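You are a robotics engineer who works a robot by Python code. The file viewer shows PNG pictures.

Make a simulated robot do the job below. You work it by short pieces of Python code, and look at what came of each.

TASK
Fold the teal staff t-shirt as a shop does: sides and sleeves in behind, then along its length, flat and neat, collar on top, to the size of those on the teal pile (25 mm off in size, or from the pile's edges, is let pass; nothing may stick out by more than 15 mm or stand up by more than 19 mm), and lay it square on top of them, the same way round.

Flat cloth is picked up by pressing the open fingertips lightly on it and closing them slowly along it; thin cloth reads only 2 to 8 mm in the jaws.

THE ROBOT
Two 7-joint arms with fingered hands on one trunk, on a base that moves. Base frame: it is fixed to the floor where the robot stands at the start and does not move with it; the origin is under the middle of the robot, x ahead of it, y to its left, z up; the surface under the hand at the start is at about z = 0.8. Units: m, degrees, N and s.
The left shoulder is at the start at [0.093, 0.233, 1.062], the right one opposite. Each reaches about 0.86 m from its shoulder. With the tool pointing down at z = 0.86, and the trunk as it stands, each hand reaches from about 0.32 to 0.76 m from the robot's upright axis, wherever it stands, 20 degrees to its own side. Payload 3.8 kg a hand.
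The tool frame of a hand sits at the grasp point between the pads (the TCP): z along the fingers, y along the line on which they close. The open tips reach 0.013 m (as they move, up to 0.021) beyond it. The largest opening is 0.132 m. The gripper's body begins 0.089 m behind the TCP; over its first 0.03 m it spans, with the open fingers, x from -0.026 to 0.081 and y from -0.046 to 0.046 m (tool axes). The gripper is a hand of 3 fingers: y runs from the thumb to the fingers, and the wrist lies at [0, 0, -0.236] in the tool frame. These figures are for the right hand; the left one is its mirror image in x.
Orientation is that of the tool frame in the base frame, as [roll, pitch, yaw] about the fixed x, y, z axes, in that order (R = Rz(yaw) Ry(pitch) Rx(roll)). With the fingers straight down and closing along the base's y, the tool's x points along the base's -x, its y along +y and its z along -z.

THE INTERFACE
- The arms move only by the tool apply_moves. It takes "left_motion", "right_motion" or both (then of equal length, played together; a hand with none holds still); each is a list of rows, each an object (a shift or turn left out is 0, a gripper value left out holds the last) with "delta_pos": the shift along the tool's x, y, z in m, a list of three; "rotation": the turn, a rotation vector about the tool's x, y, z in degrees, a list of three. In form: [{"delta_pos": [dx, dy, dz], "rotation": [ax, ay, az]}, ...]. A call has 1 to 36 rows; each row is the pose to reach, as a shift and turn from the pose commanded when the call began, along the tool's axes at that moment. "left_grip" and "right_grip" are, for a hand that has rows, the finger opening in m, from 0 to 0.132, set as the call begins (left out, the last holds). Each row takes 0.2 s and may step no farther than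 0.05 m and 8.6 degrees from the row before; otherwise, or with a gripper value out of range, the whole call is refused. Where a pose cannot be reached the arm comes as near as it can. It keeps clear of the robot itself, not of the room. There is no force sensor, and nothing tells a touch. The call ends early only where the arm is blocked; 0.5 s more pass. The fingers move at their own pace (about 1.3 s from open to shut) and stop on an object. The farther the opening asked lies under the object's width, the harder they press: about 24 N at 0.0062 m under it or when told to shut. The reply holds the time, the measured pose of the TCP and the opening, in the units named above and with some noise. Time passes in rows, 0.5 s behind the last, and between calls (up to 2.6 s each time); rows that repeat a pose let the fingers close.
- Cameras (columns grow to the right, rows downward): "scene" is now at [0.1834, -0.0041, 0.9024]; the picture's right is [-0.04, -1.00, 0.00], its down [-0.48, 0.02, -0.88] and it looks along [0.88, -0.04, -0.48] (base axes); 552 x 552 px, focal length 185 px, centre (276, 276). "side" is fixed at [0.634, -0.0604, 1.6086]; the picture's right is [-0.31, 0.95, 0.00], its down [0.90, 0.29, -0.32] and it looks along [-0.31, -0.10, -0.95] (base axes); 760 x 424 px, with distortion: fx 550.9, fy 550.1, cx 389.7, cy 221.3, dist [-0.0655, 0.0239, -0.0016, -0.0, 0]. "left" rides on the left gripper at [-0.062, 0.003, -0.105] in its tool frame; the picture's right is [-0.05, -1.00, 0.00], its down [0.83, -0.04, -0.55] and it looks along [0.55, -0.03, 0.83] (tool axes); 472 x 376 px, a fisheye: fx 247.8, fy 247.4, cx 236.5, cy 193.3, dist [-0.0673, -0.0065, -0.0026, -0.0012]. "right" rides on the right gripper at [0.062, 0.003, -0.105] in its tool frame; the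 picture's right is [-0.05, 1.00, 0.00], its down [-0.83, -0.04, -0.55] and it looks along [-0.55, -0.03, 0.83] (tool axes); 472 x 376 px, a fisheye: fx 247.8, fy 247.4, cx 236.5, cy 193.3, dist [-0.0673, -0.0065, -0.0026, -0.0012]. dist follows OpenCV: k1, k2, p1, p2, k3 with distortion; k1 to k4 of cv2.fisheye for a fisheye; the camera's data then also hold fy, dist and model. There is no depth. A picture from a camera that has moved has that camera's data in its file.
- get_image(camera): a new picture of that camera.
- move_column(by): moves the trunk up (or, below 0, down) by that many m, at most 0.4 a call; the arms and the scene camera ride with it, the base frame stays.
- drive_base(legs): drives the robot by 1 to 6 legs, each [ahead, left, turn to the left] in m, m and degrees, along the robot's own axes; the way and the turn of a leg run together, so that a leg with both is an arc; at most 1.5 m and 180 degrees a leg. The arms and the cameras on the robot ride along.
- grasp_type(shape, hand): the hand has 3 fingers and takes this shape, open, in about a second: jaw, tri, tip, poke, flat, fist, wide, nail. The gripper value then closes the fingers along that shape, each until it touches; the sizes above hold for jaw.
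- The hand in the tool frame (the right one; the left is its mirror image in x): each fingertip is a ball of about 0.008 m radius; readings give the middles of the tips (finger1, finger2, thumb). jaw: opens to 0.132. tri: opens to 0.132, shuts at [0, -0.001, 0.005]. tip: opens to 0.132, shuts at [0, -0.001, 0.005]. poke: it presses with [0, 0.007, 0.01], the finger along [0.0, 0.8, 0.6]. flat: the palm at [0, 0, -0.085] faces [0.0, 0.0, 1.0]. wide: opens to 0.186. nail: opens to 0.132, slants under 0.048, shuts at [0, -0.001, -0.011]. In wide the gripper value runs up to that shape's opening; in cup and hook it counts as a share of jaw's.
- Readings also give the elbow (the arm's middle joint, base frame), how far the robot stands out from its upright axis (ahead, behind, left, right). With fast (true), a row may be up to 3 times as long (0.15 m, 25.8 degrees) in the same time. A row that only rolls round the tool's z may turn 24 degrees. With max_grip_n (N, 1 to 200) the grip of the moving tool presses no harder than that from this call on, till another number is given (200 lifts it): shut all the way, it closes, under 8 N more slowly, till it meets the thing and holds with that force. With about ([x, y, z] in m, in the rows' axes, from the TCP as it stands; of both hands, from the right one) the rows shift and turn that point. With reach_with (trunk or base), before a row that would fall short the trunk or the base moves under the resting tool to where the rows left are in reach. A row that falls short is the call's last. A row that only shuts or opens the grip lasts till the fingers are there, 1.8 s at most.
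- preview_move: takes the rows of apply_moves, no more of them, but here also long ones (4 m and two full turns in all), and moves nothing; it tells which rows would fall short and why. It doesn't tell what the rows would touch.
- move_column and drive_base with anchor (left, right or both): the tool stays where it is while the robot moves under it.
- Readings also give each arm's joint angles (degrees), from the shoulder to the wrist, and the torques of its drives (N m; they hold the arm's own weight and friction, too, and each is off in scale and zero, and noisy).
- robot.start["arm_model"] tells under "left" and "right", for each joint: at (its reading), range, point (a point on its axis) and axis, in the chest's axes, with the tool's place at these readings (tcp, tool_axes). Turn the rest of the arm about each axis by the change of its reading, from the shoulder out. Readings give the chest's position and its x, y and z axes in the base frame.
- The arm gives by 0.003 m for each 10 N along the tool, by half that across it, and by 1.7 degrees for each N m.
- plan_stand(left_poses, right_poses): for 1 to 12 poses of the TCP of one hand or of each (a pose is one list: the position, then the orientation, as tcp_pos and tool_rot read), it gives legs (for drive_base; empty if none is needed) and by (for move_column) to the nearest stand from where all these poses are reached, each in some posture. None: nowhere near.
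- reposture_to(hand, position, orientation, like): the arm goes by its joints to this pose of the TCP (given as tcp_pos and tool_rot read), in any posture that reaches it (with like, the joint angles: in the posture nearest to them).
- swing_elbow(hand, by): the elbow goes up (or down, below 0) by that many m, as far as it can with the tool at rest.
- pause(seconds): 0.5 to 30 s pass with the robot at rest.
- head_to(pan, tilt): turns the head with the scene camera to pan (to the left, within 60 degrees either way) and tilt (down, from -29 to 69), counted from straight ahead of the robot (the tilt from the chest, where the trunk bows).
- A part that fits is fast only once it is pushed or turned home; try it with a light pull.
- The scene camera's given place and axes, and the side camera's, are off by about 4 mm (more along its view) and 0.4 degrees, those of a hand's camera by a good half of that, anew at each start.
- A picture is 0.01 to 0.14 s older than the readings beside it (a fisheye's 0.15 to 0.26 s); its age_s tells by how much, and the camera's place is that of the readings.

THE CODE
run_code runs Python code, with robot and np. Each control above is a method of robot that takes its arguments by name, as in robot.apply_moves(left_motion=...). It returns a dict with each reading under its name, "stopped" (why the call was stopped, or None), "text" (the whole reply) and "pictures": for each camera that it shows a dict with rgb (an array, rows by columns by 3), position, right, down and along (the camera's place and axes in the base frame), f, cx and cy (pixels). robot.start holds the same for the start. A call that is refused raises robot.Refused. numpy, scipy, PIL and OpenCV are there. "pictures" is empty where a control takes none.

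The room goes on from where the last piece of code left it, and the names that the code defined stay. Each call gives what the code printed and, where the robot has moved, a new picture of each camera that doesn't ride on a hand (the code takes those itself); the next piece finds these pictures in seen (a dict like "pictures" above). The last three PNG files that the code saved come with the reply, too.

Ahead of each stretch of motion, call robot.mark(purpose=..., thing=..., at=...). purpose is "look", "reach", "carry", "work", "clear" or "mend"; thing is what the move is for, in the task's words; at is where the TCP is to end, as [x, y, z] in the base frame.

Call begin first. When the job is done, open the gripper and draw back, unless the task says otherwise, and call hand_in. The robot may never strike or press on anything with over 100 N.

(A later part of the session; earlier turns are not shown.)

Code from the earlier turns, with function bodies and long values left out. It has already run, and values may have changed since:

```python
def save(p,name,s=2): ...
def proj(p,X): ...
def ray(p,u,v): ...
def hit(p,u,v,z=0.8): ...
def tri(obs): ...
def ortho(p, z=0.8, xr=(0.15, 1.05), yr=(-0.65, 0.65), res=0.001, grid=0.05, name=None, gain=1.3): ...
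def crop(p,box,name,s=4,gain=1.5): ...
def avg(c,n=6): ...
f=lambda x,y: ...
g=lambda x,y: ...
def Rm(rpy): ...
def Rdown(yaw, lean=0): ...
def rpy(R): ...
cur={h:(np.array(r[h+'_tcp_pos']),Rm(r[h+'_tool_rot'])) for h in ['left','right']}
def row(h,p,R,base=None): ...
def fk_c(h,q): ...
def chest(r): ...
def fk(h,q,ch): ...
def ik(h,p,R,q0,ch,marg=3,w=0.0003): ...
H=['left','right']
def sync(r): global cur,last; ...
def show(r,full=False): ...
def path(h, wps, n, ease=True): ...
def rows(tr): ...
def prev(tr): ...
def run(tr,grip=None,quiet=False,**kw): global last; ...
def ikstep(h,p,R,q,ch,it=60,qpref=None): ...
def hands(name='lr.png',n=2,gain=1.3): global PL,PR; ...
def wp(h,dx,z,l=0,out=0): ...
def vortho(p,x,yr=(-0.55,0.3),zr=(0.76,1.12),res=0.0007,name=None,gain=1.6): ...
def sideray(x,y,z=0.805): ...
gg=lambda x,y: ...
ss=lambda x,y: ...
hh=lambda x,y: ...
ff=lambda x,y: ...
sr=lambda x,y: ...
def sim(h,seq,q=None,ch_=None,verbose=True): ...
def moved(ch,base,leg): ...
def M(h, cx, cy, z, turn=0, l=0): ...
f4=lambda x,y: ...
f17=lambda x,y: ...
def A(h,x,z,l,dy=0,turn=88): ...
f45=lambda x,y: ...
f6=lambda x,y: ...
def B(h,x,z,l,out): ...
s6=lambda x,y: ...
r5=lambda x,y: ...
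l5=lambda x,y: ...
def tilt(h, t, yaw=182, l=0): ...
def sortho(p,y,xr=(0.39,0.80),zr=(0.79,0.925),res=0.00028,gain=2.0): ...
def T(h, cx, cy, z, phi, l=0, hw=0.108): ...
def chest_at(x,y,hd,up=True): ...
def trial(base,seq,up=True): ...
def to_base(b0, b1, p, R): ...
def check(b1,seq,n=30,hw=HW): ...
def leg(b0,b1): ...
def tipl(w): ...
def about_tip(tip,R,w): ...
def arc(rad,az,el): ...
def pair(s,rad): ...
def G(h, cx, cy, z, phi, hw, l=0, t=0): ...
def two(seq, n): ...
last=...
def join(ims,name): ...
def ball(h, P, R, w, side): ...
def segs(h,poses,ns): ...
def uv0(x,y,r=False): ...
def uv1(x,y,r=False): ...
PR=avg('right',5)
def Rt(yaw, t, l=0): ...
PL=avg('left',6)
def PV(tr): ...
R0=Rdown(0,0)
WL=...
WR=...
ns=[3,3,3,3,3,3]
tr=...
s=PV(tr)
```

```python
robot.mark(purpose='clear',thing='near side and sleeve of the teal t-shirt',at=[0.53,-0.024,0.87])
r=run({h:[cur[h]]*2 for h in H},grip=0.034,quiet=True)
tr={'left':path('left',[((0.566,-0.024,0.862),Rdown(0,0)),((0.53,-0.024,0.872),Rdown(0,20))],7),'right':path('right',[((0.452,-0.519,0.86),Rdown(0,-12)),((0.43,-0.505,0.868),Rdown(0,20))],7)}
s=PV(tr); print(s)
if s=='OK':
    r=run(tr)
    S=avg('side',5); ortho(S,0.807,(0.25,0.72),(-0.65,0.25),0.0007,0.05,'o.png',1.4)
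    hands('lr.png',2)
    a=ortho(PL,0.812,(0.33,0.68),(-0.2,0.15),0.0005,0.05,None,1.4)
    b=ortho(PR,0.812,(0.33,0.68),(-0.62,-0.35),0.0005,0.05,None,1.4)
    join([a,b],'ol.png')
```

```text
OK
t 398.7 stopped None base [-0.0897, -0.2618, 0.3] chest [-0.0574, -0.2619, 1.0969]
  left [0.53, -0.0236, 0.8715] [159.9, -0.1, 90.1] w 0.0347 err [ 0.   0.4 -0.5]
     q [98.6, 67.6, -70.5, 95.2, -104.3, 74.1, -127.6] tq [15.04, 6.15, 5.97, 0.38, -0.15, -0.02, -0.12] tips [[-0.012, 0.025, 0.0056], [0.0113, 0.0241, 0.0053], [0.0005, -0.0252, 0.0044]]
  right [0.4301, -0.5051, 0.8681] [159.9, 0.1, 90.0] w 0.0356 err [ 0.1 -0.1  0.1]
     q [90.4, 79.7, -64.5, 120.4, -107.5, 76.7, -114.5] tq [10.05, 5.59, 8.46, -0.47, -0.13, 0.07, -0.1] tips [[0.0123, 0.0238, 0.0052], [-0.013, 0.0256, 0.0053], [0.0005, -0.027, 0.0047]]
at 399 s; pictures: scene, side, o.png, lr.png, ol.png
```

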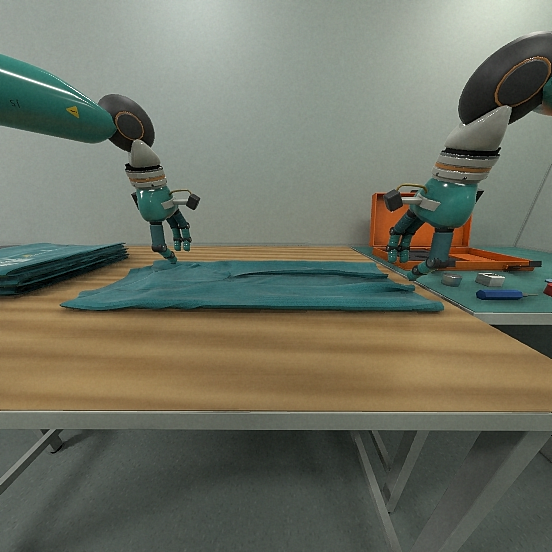

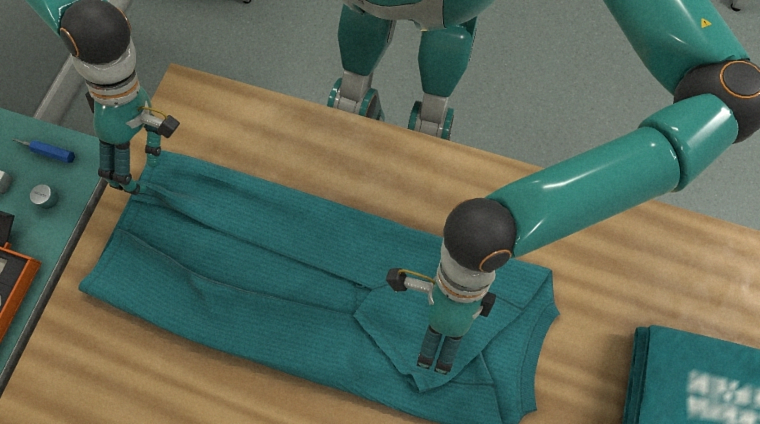

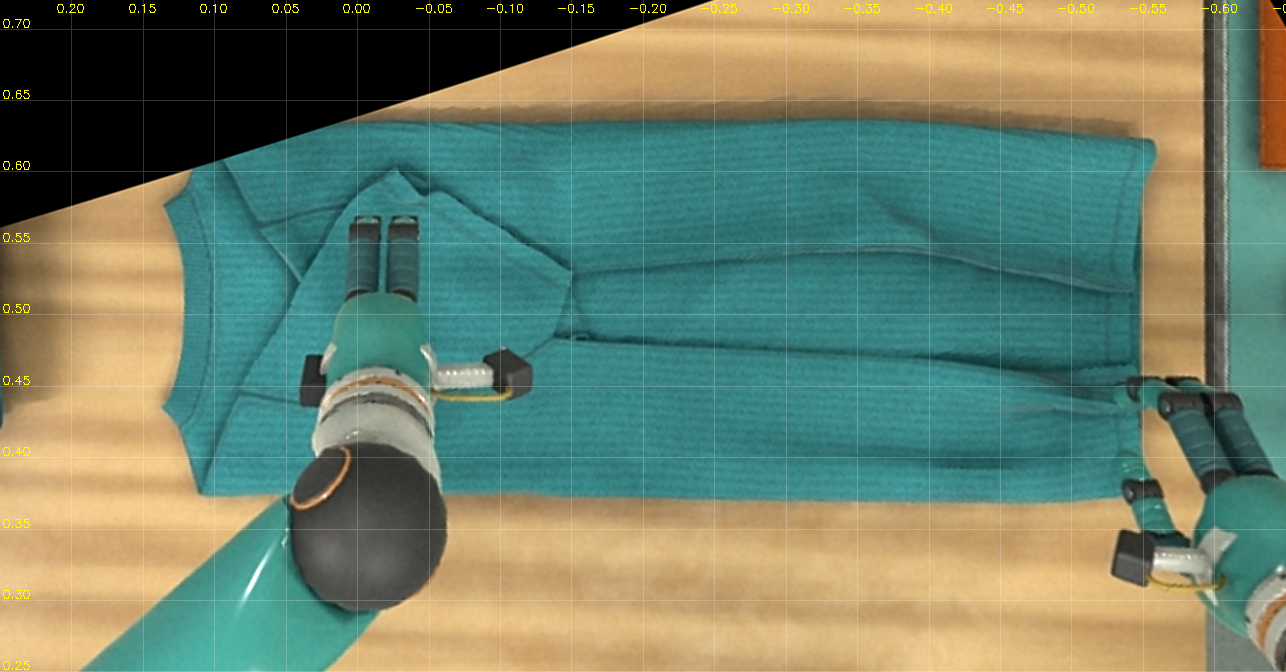

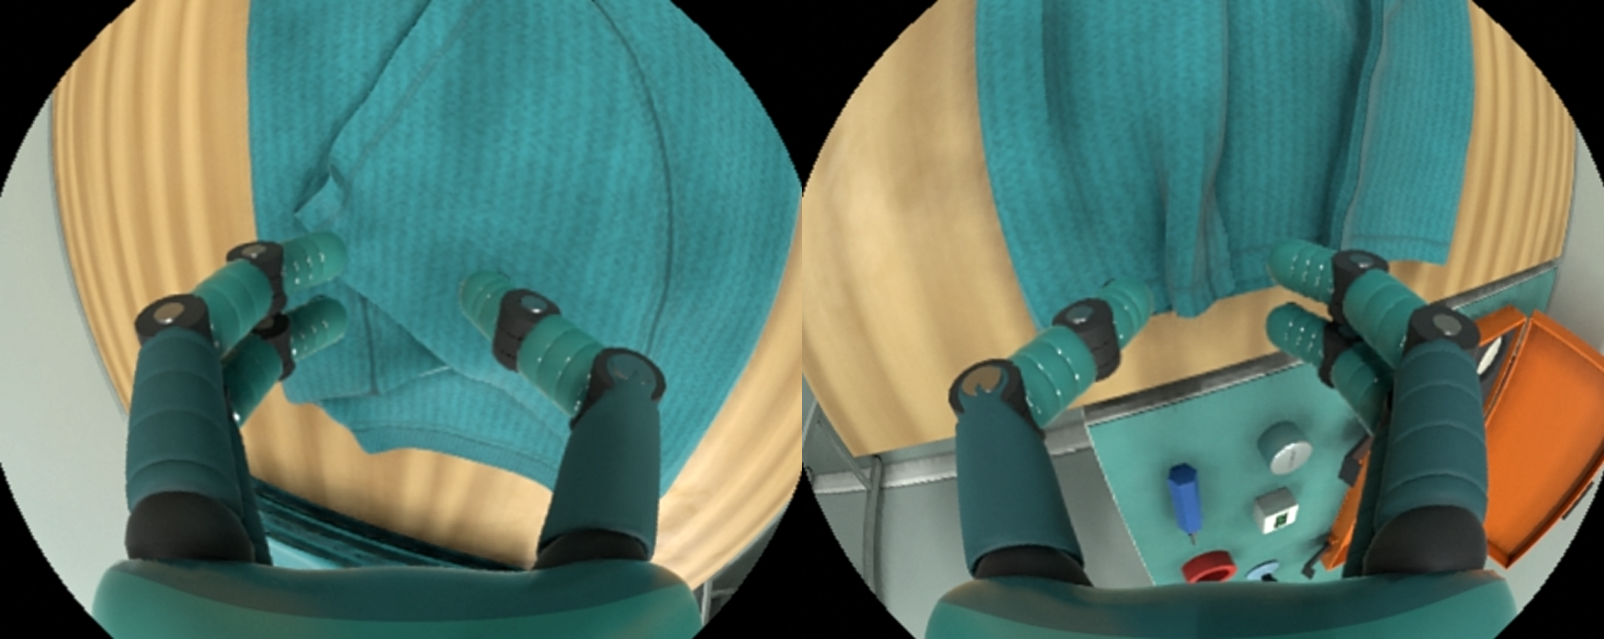

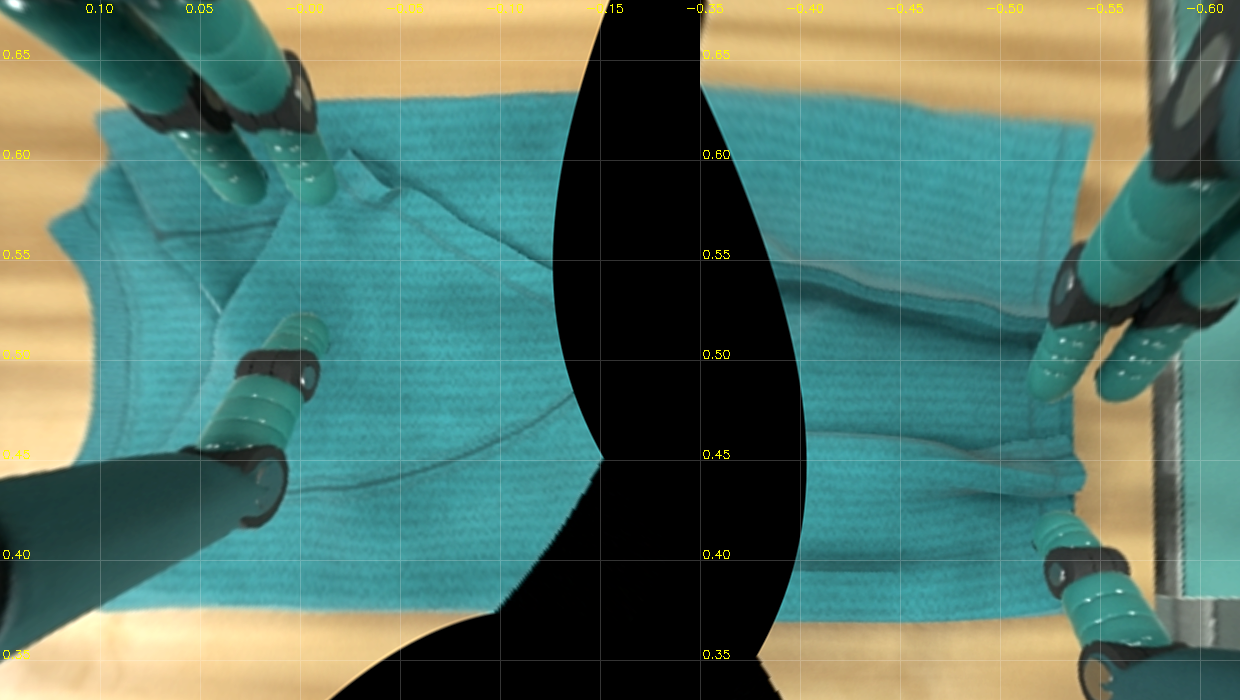

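```python
robot.mark(purpose='work',thing='pleat at the near hem corner',at=[0.53,-0.512,0.87])
RR=Rdown(0,20)
tr={'right':segs('right',[ball('right',(0.412,-0.515,0.8175),RR,0.035,-1),ball('right',(0.44,-0.515,0.8145),RR,0.035,-1),ball('right',(0.49,-0.515,0.8135),RR,0.035,-1),ball('right',(0.505,-0.51,0.86),Rdown(-10,10),0.035,-1)],[3,3,4,3]),
    'left':path('left',[((0.55,-0.08,0.90),Rdown(60,0))],13)}
s=PV(tr); print(s)
if s=='OK':
    r=run(tr)
    S=avg('side',5); ortho(S,0.807,(0.25,0.72),(-0.65,0.25),0.0007,0.05,'o.png',1.4)
    hands('lr.png',2)
```

```text
OK
t 401.7 stopped None base [-0.0897, -0.2618, 0.3] chest [-0.0576, -0.2618, 1.0969]
  left [0.5502, -0.0799, 0.8997] [-180.0, 0.2, 150.1] w 0.0347 err [ 0.2  0.1 -0.3]
     q [107.5, 46.8, -67.9, 60.6, -91.3, 94.4, -83.0] tq [18.39, 5.64, 4.42, 1.27, -0.04, 0.16, -0.06] tips [[-0.012, 0.025, 0.0056], [0.0113, 0.0241, 0.0053], [0.0005, -0.0252, 0.0044]]
  right [0.5292, -0.5139, 0.8685] [170.1, -0.3, 80.0] w 0.0348 err [-0.2  0.4 -0.8]
     q [97.8, 63.7, -66.4, 84.3, -98.0, 84.2, -126.7] tq [13.51, 6.16, 8.32, 0.15, -0.15, 0.03, 0.02] tips [[0.0123, 0.0238, 0.0052], [-0.013, 0.0256, 0.0053], [0.0, -0.0261, 0.0035]]
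at 402 s; pictures: scene, side, o.png, lr.png
```

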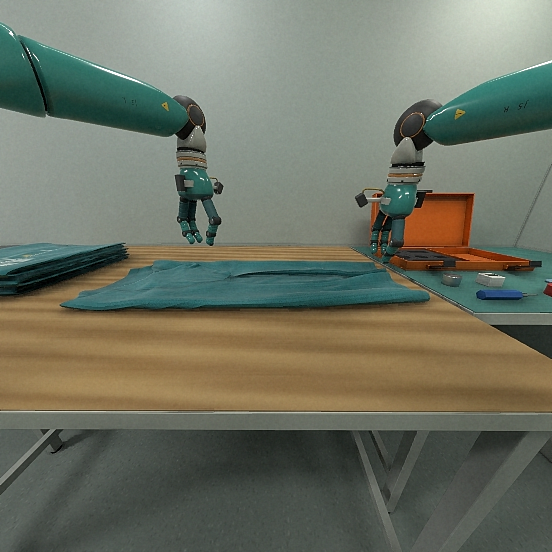

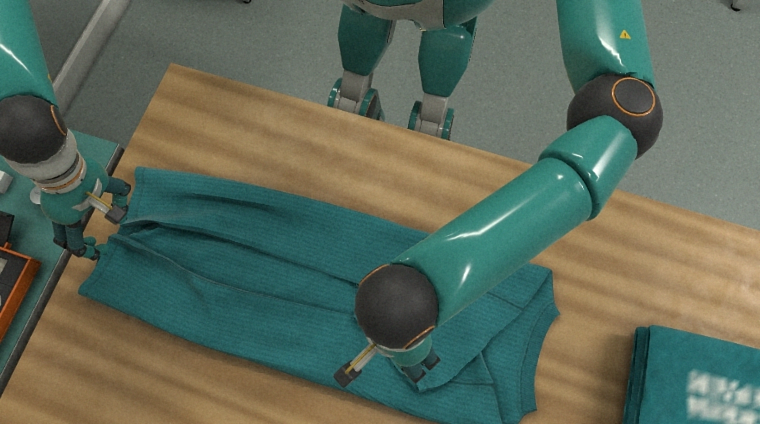

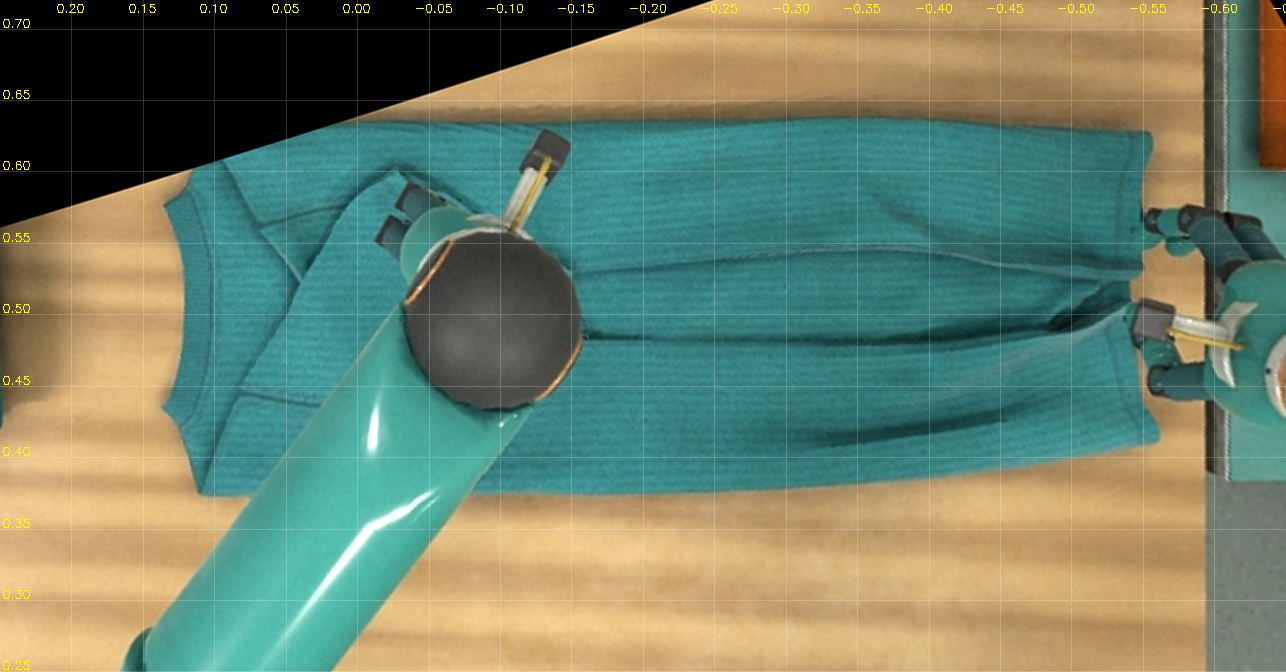

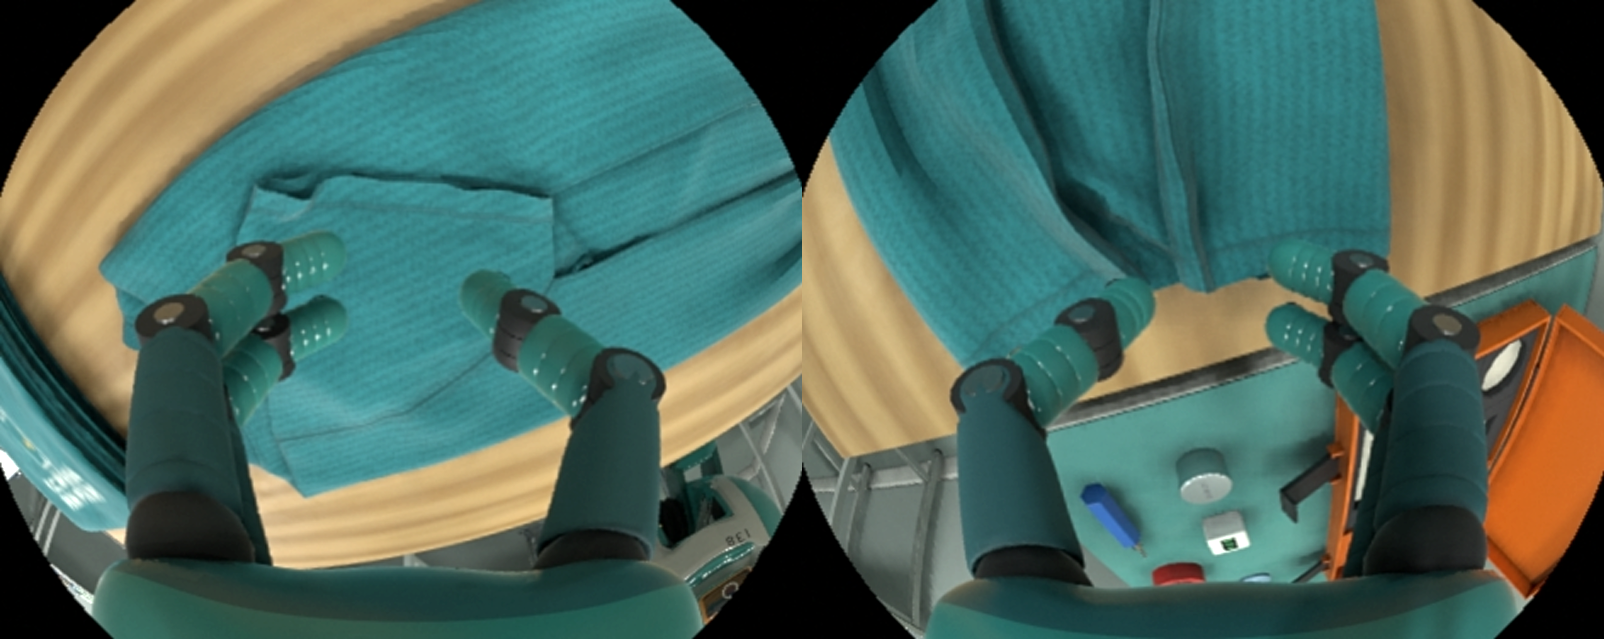

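```python
b0=last['robot x, y, heading']
def trial(b1,seq,ns,b0=b0):
    tr={h:segs(h,[to_base(b0,b1,*G(h,*s[:5],*s[5+i])) for s in seq],ns) for i,h in enumerate(H)}
    return PV(tr)
Z=((0,0),(0,0))
for bx,by,bh in [(0.0,-0.36,-12),(0.02,-0.36,-12),(0.0,-0.40,-12),(0.0,-0.38,0),(-0.02,-0.38,-12),(0.0,-0.36,-20)]:
    dy=0.30
    seq=[(0.519,-0.527,0.90,0,0.085,*Z),(0.519,-0.527,0.817,0,0.085,*Z),(0.502,-0.52,0.83,0,0.104,*Z),(0.502,-0.37,1.0,0,0.104,*Z),(0.502,0.085-dy,0.84,0,0.104,(20,0),(20,0))]
    print(bx,by,bh,trial([bx,by,bh],seq,[10,2,2,8,8]))
```

```text
0.0 -0.36 -12 OK
0.02 -0.36 -12 OK
0.0 -0.4 -12 right hand would fall short: row 30 (row 30: joint 2 at its end (1 is at the shoulder); short by 0.022 m and 2.0 degrees; no clear posture reaches the last pose from here; it does with the base 0.0 m ahead and 0.1 to the left; it does with the tool turned by [29.0, 6.0, 0.0] degrees about the base axes; with reach_with the robot looks for a place from which the rows are in reach)
0.0 -0.38 0 left hand would fall short: row 9, 10, 11, 12, 13, 14, 15, 16 (row 9: the arm is stretched; short by 0.023 m and 2.0 degrees; another posture of the arm reaches the last pose; with reach_with the robot looks for a place from which the rows are in reach)
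-0.02 -0.38 -12 right hand would fall short: row 30 (row 30: joint 2 at its end (1 is at the shoulder); short by 0.014 m and 1.0 degrees; no clear posture reaches the last pose from here; it does with the base 0.0 m ahead and 0.1 to the left; it does with the tool turned by [29.0, 6.0, 0.0] degrees about the base axes; with reach_with the robot looks for a place from which the rows are in reach)
0.0 -0.36 -20 right hand would fall short: row 30 (row 30: joint 2 at its end (1 is at the shoulder); short by 0.02 m and 2.0 degrees; no clear posture reaches the last pose from here; it does with the base 0.0 m ahead and 0.2 to the left; it does with the tool turned by [28.0, 10.0, 0.0] degrees about the base axes; with reach_with the robot looks for a place from which the rows are in reach)
at 402 s; pictures: scene, side
```

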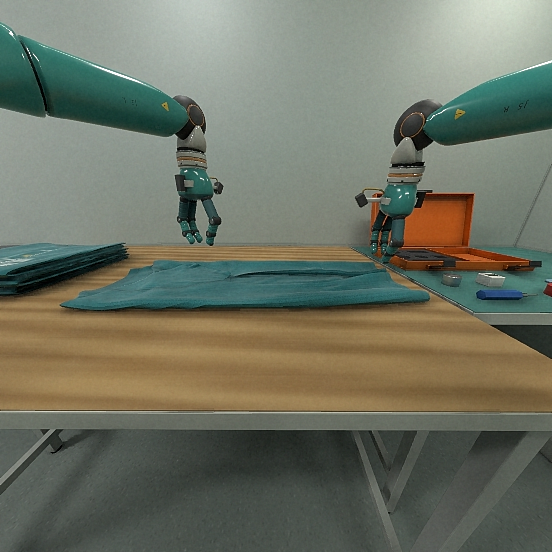

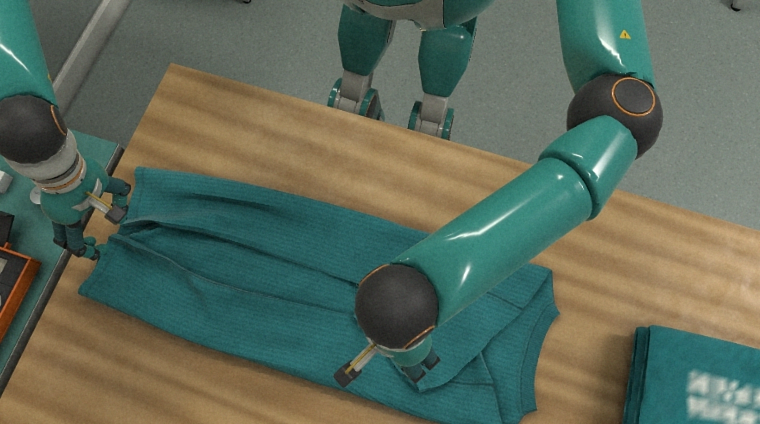

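```python
robot.mark(purpose='reach',thing='both hem corners of the teal t-shirt',at=[0.604,-0.527,0.845])
b0=last['robot x, y, heading']; b1=[0.02,-0.36,-12]
tr={h:path(h,[to_base(b0,b1,*G(h,0.519,-0.525,0.89,0,0.086))],14) for h in H}
s=PV(tr); print(s)
if s=='OK':
    r=run(tr,grip=0.036,quiet=True)
    r=robot.drive_base(legs=[leg(b0,b1)]); sync(r); show(r)
    tr={h:path(h,[G(h,0.519,-0.525,0.845,0,0.086)],4) for h in H}
    s=PV(tr); print(s)
    if s=='OK': r=run(tr)
    hands('lr.png',3)
    a=ortho(PL,0.807,(0.36,0.68),(-0.62,-0.38),0.0005,0.025,None,1.4)
    b=ortho(PR,0.807,(0.36,0.68),(-0.62,-0.38),0.0005,0.025,None,1.4)
    join([a,b],'ol.png')
```

```text
OK
t 406.7 stopped None base [0.018, -0.3624, -12.1] chest [0.053, -0.3681, 1.0977]
  left [0.6061, -0.5275, 0.8889] [179.8, -0.1, 179.7] w 0.0363 err [0. 0. 0.]
     q [115.5, 18.6, -71.2, 44.8, -91.8, 92.9, -27.4] tq [18.84, 5.65, 3.28, 0.63, 0.0, 0.16, -0.08] tips [[-0.012, 0.0254, 0.005], [0.0121, 0.0261, 0.005], [-0.0003, -0.0265, 0.0042]]
  right [0.4345, -0.527, 0.8895] [-179.9, 0.3, -0.2] w 0.0365 err [0. 0. 0.]
     q [102.3, 51.3, -64.5, 112.0, -89.1, 95.6, -18.9] tq [12.74, 3.89, 8.54, -0.26, 0.08, 0.13, -0.07] tips [[0.0123, 0.0238, 0.0052], [-0.0118, 0.0269, 0.0049], [-0.0004, -0.0279, 0.004]]
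OK
t 408.0 stopped None base [0.0183, -0.3627, -12.2] chest [0.0528, -0.3678, 1.0978]
  left [0.6048, -0.5251, 0.8451] [179.8, -0.1, 179.8] w 0.0363 err [-0.2 -0.1  0.1]
     q [111.6, 18.2, -72.7, 46.0, -93.4, 89.1, -26.8] tq [18.52, 5.15, 3.27, 0.63, -0.05, 0.06, -0.12] tips [[-0.012, 0.0254, 0.005], [0.0121, 0.0261, 0.005], [-0.0003, -0.0265, 0.0042]]
  right [0.4331, -0.5251, 0.8448] [-180.0, -0.1, -0.1] w 0.0365 err [ 0.1 -0.1 -0.2]
     q [98.2, 50.0, -67.4, 112.5, -94.9, 92.2, -18.6] tq [12.17, 4.79, 8.68, 0.42, 0.0, 0.05, 0.01] tips [[0.0123, 0.0238, 0.0052], [-0.0118, 0.0269, 0.0049], [-0.0004, -0.0279, 0.004]]
at 408 s; pictures: scene, side, lr.png, ol.png
```

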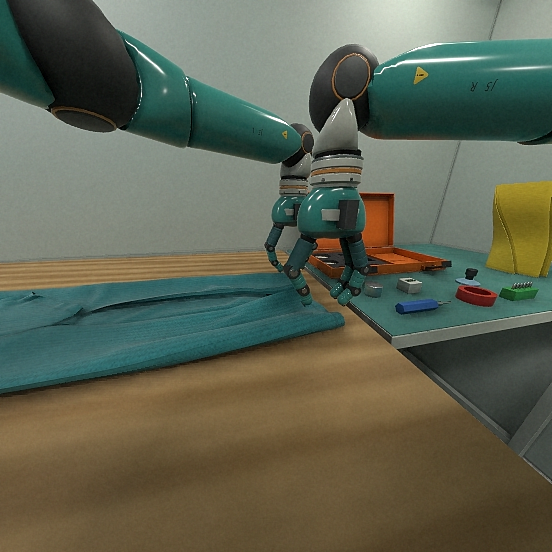

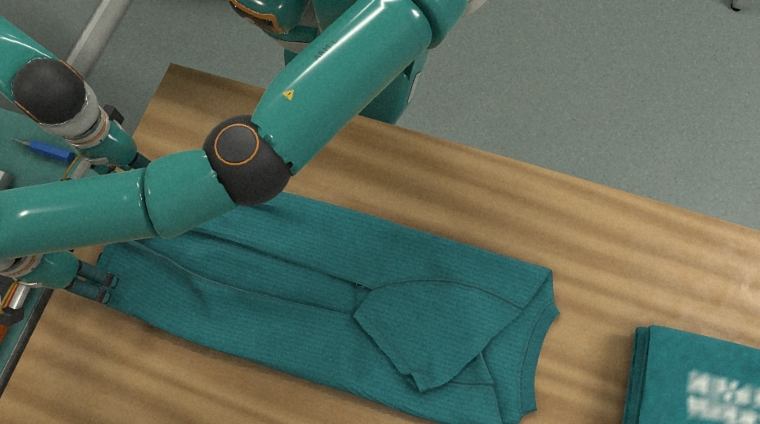

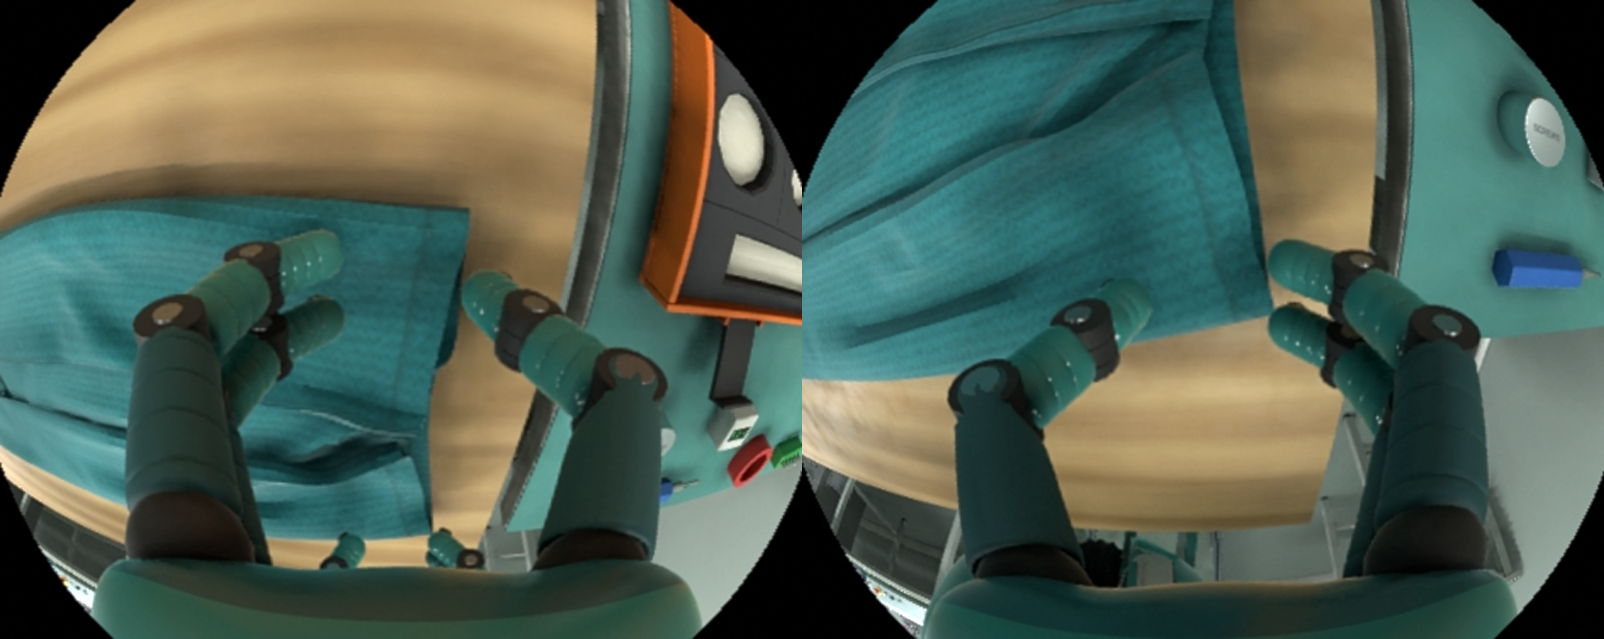

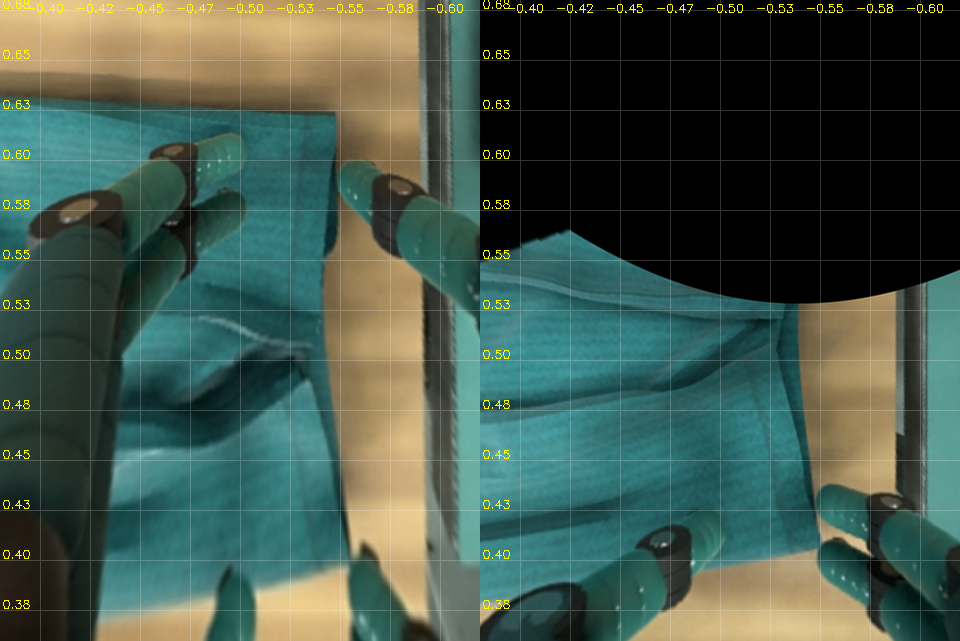

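```python
pL=np.array([0.598,-0.5145,0.8168]); pR=np.array([0.427,-0.5125,0.8143])
RL=Rdown(90,0); RR=Rdown(-90,0)
robot.mark(purpose='reach',thing='both hem corners of the teal t-shirt',at=pL.tolist())
r=run({'left':path('left',[(pL+[0,0,0.012],RL),(pL,RL)],5),'right':path('right',[(pR+[0,0,0.012],RR),(pR,RR)],5)})
r=run({h:[cur[h]]*7 for h in H},grip=0,max_grip_n=7.5)
robot.mark(purpose='work',thing='hem of the teal t-shirt',at=[0.602,-0.50,0.86])
r=run({'left':path('left',[((0.60,-0.512,0.835),RL),((0.602,-0.498,0.86),RL)],5),'right':path('right',[((0.42,-0.511,0.833),RR),((0.398,-0.498,0.859),RR)],5)},grip=0,max_grip_n=10)
hands('lr.png',3)
```

```text
t 409.4 stopped None base [0.0183, -0.3627, -12.2] chest [0.0521, -0.3676, 1.0978]
  left [0.5981, -0.514, 0.8186] [179.8, 0.0, 179.8] w 0.0364 err [0.1 0.5 1.8]
     q [108.4, 20.6, -73.6, 51.7, -94.5, 86.9, -24.1] tq [16.93, 4.31, 3.37, 0.86, 0.08, 0.14, -0.07] tips [[-0.012, 0.0254, 0.005], [0.0121, 0.0261, 0.005], [-0.0003, -0.0265, 0.0042]]
  right [0.4268, -0.5125, 0.8164] [-180.0, -0.2, -0.1] w 0.0366 err [-0.2  0.   2.1]
     q [96.0, 47.6, -69.6, 112.6, -98.6, 90.3, -16.7] tq [11.06, 3.59, 6.46, 0.01, 0.04, 0.09, -0.03] tips [[0.0123, 0.0238, 0.0052], [-0.0119, 0.0248, 0.0041], [-0.0004, -0.0279, 0.004]]
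t 411.3 stopped None base [0.0183, -0.3627, -12.2] chest [0.0518, -0.3676, 1.0978]
  left [0.5977, -0.514, 0.82] [179.7, 0.0, 179.9] w 0.0 err [-0.3  0.5  3.2]
     q [108.6, 20.6, -73.6, 51.7, -94.5, 87.1, -24.0] tq [15.55, 3.98, 3.01, 1.41, 0.24, -0.29, -0.08] tips [[-0.0116, 0.0129, 0.0063], [0.012, 0.0114, 0.0068], [-0.0005, -0.0095, 0.0063]]
  right [0.4267, -0.5129, 0.817] [179.9, -0.2, -0.2] w 0.001 err [-0.3 -0.4  2.7]
     q [96.0, 47.6, -69.5, 112.6, -98.6, 90.4, -16.7] tq [10.56, 3.2, 5.84, 0.37, 0.23, -0.38, -0.02] tips [[0.0118, 0.0067, 0.0061], [-0.0123, 0.0098, 0.0063], [0.0007, -0.0127, 0.0053]]
t 412.8 stopped None base [0.0183, -0.3627, -12.2] chest [0.0526, -0.3678, 1.0976]
  left [0.6015, -0.4975, 0.8608] [179.9, -0.1, 179.8] w 0.0 err [-0.5  0.5  0.8]
     q [110.9, 25.3, -72.1, 56.8, -92.5, 90.7, -23.1] tq [19.31, 5.03, 4.17, 0.84, -0.14, 0.09, -0.08] tips [[-0.0116, 0.0129, 0.0063], [0.0115, 0.0112, 0.0056], [0.0006, -0.0081, 0.0065]]
  right [0.3981, -0.4984, 0.8596] [179.9, -0.1, -0.2] w 0.0 err [ 0.1 -0.4  0.6]
     q [99.6, 47.8, -66.5, 118.9, -93.4, 94.3, -9.8] tq [12.29, 4.09, 8.39, 0.25, 0.2, 0.21, -0.01] tips [[0.0123, 0.0028, 0.0055], [-0.0117, 0.0043, 0.0052], [-0.0005, -0.0121, 0.0044]]
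at 413 s; pictures: scene, side, lr.png
```

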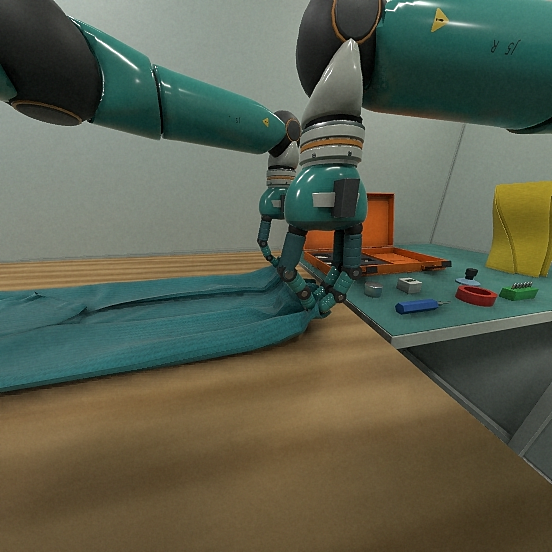

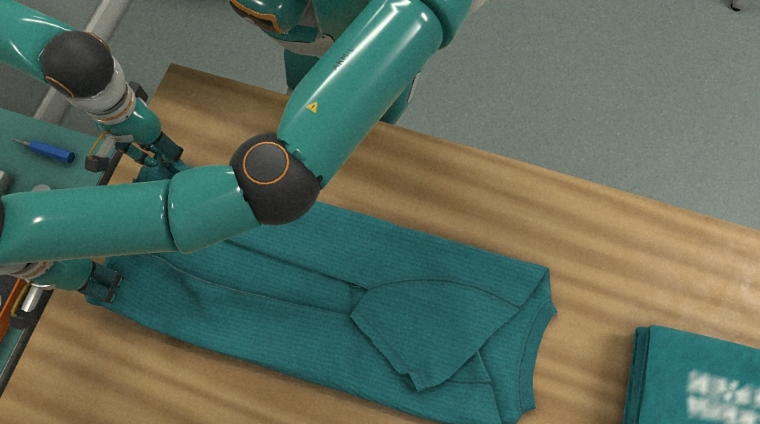

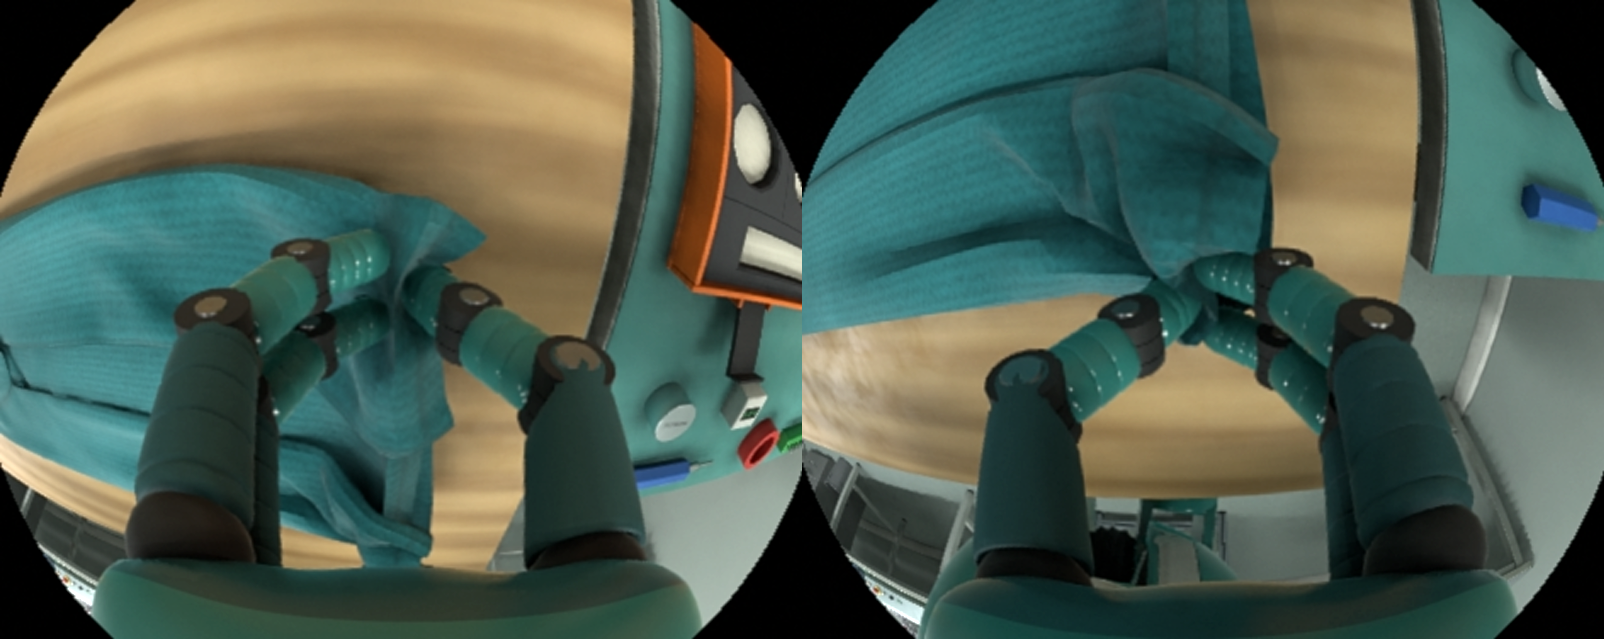

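```python
PL=avg('left',6);PR=avg('right',6);Sc=avg('scene',6)
crop(PL,(150,80,320,345),'c1.png',4,1.8)
crop(PR,(110,0,310,230),'c2.png',4.5,1.8)
crop(Sc,(200,230,370,370),'c3.png',7,1.8)
```

```text
at 413 s; pictures: c1.png, c2.png, c3.png
```

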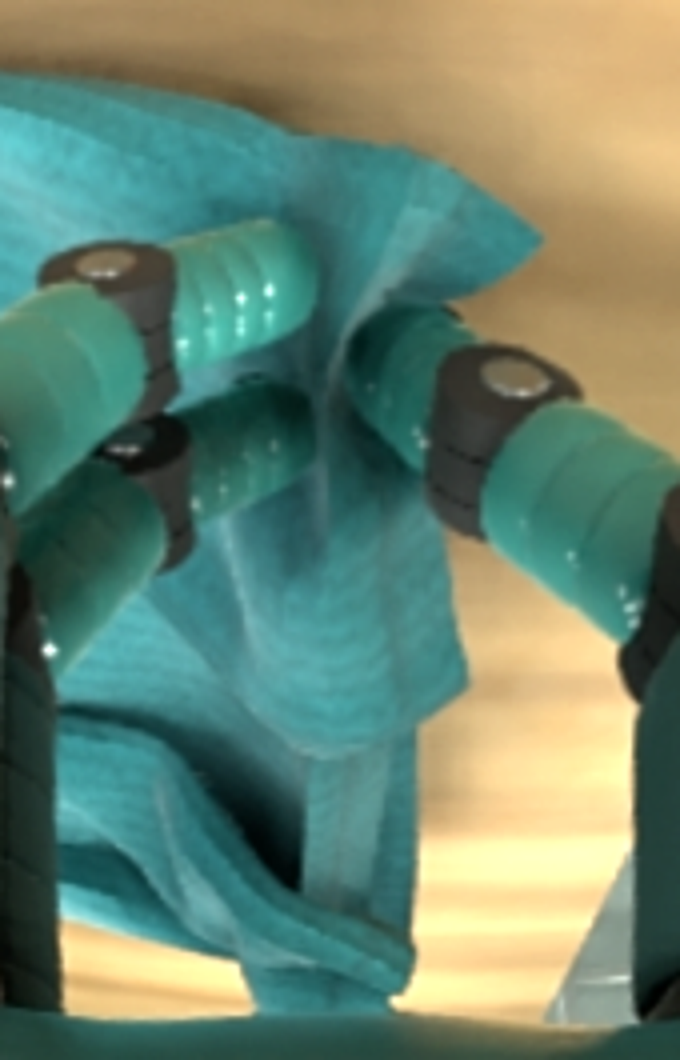

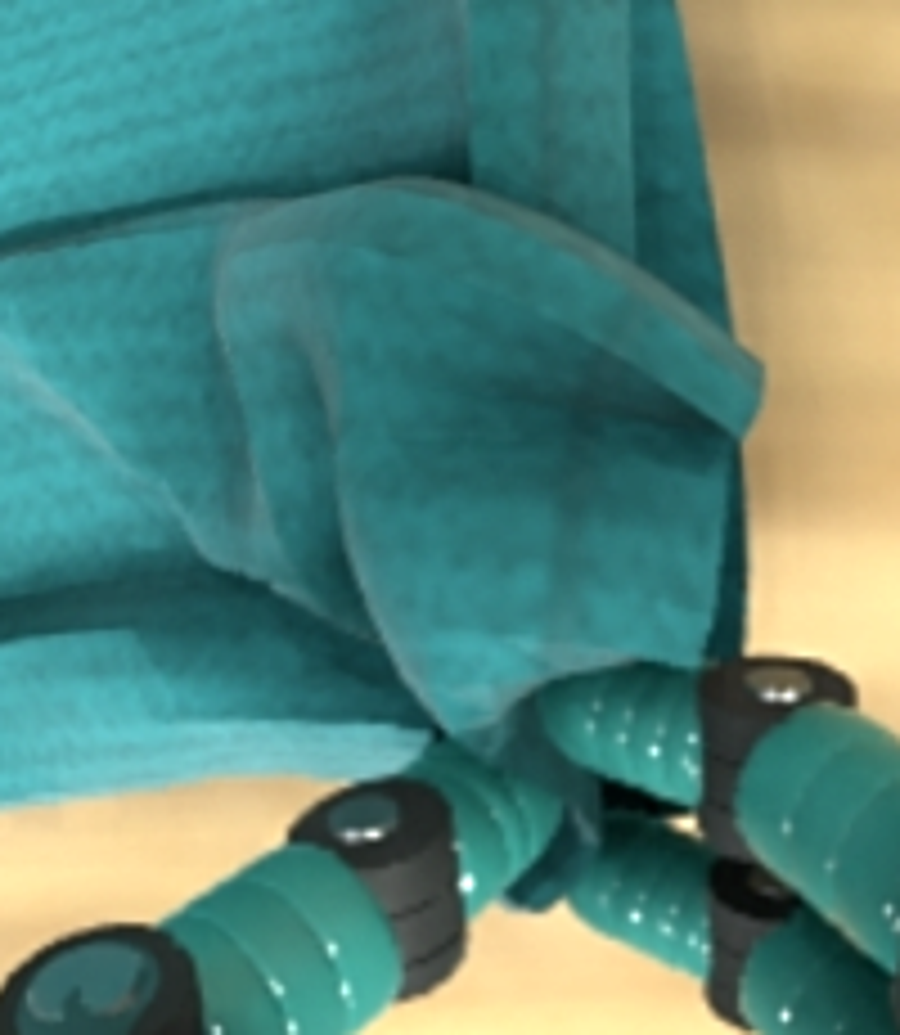

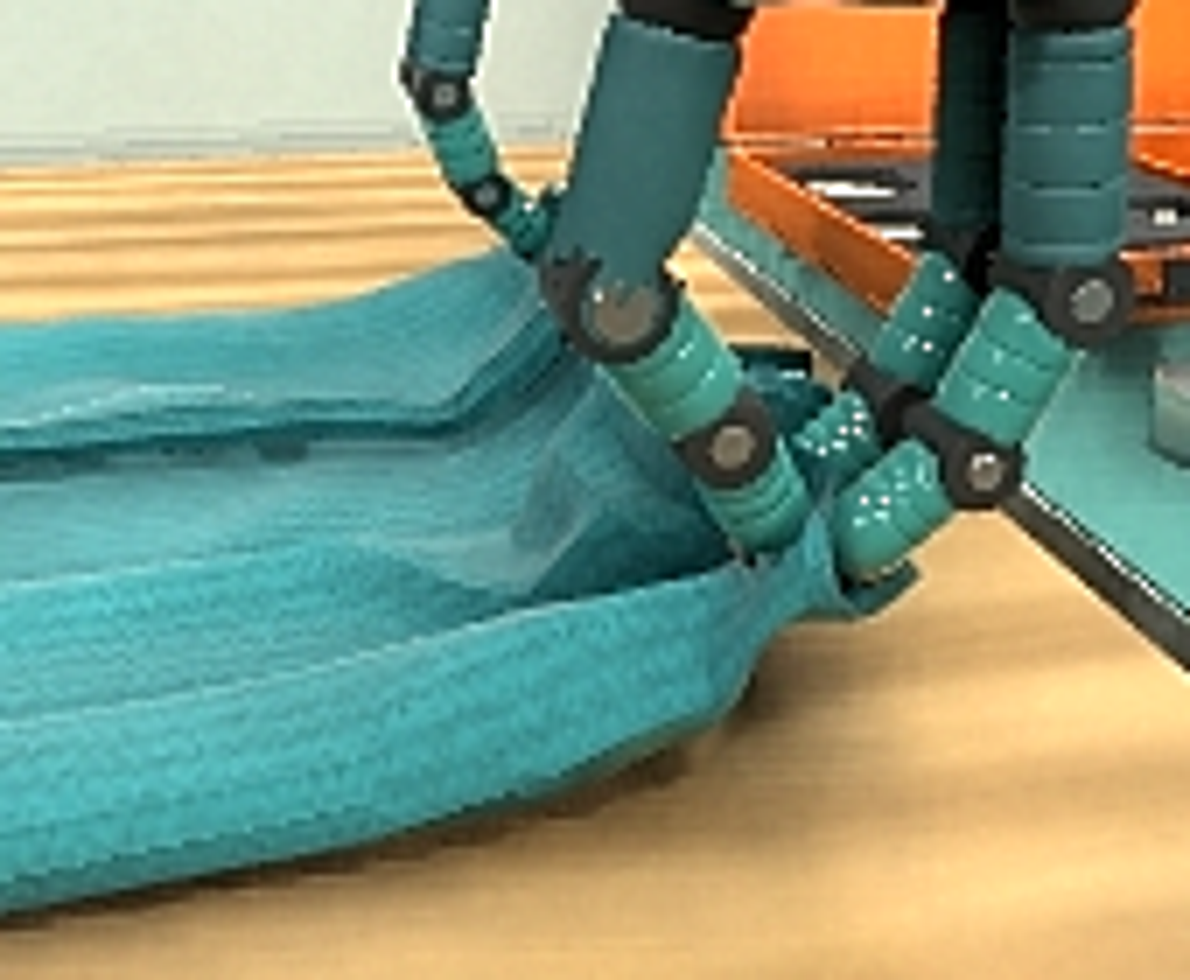

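```python
robot.mark(purpose='work',thing='hem half of the teal t-shirt, folded over the collar half',at=[0.602,0.04,0.875])
Z=((0,0),(0,0))
tr=two([(0.50,-0.45,0.915,0,0.102,(4,0),(4,0)),(0.50,-0.385,0.985,0,0.102,(10,0),(10,0))],7)
s=PV(tr); print(s)
if s=='OK':
    r=run(tr)
    hands('lr.png',2)
    b0=last['robot x, y, heading']; b1=[0.02,b0[1]+0.33,-12]
    print(trial(b1,[(0.5,-0.055,0.985,0,0.102,(10,0),(10,0)),(0.5,0.04,0.875,0,0.102,(20,0),(20,0)),(0.5,0.08,0.835,0,0.102,(25,0),(25,0))],[2,6,3],b0))
```

```text
OK
t 414.9 stopped None base [0.0182, -0.3627, -12.2] chest [0.0518, -0.3676, 1.0998]
  left [0.6012, -0.3846, 0.9852] [-170.1, 0.1, -179.8] w 0.0 err [-0.8  0.4  0.2]
     q [110.4, 52.3, -61.3, 82.0, -82.7, 94.6, -21.8] tq [16.45, 4.98, 5.17, -0.07, -0.04, -0.08, -0.09] tips [[-0.0116, 0.0129, 0.0063], [0.0115, 0.0112, 0.0056], [0.0006, -0.0081, 0.0065]]
  right [0.3974, -0.3847, 0.9846] [170.1, 0.0, -0.2] w 0.0 err [-0.6  0.3 -0.4]
     q [130.3, 28.4, -75.1, 98.8, -72.7, 98.9, -2.9] tq [11.9, 4.95, 8.21, -1.39, 0.06, 0.19, -0.1] tips [[0.0123, 0.0028, 0.0055], [-0.0117, 0.0043, 0.0052], [-0.0005, -0.0121, 0.0044]]
OK
at 416 s; pictures: scene, side, lr.png
```

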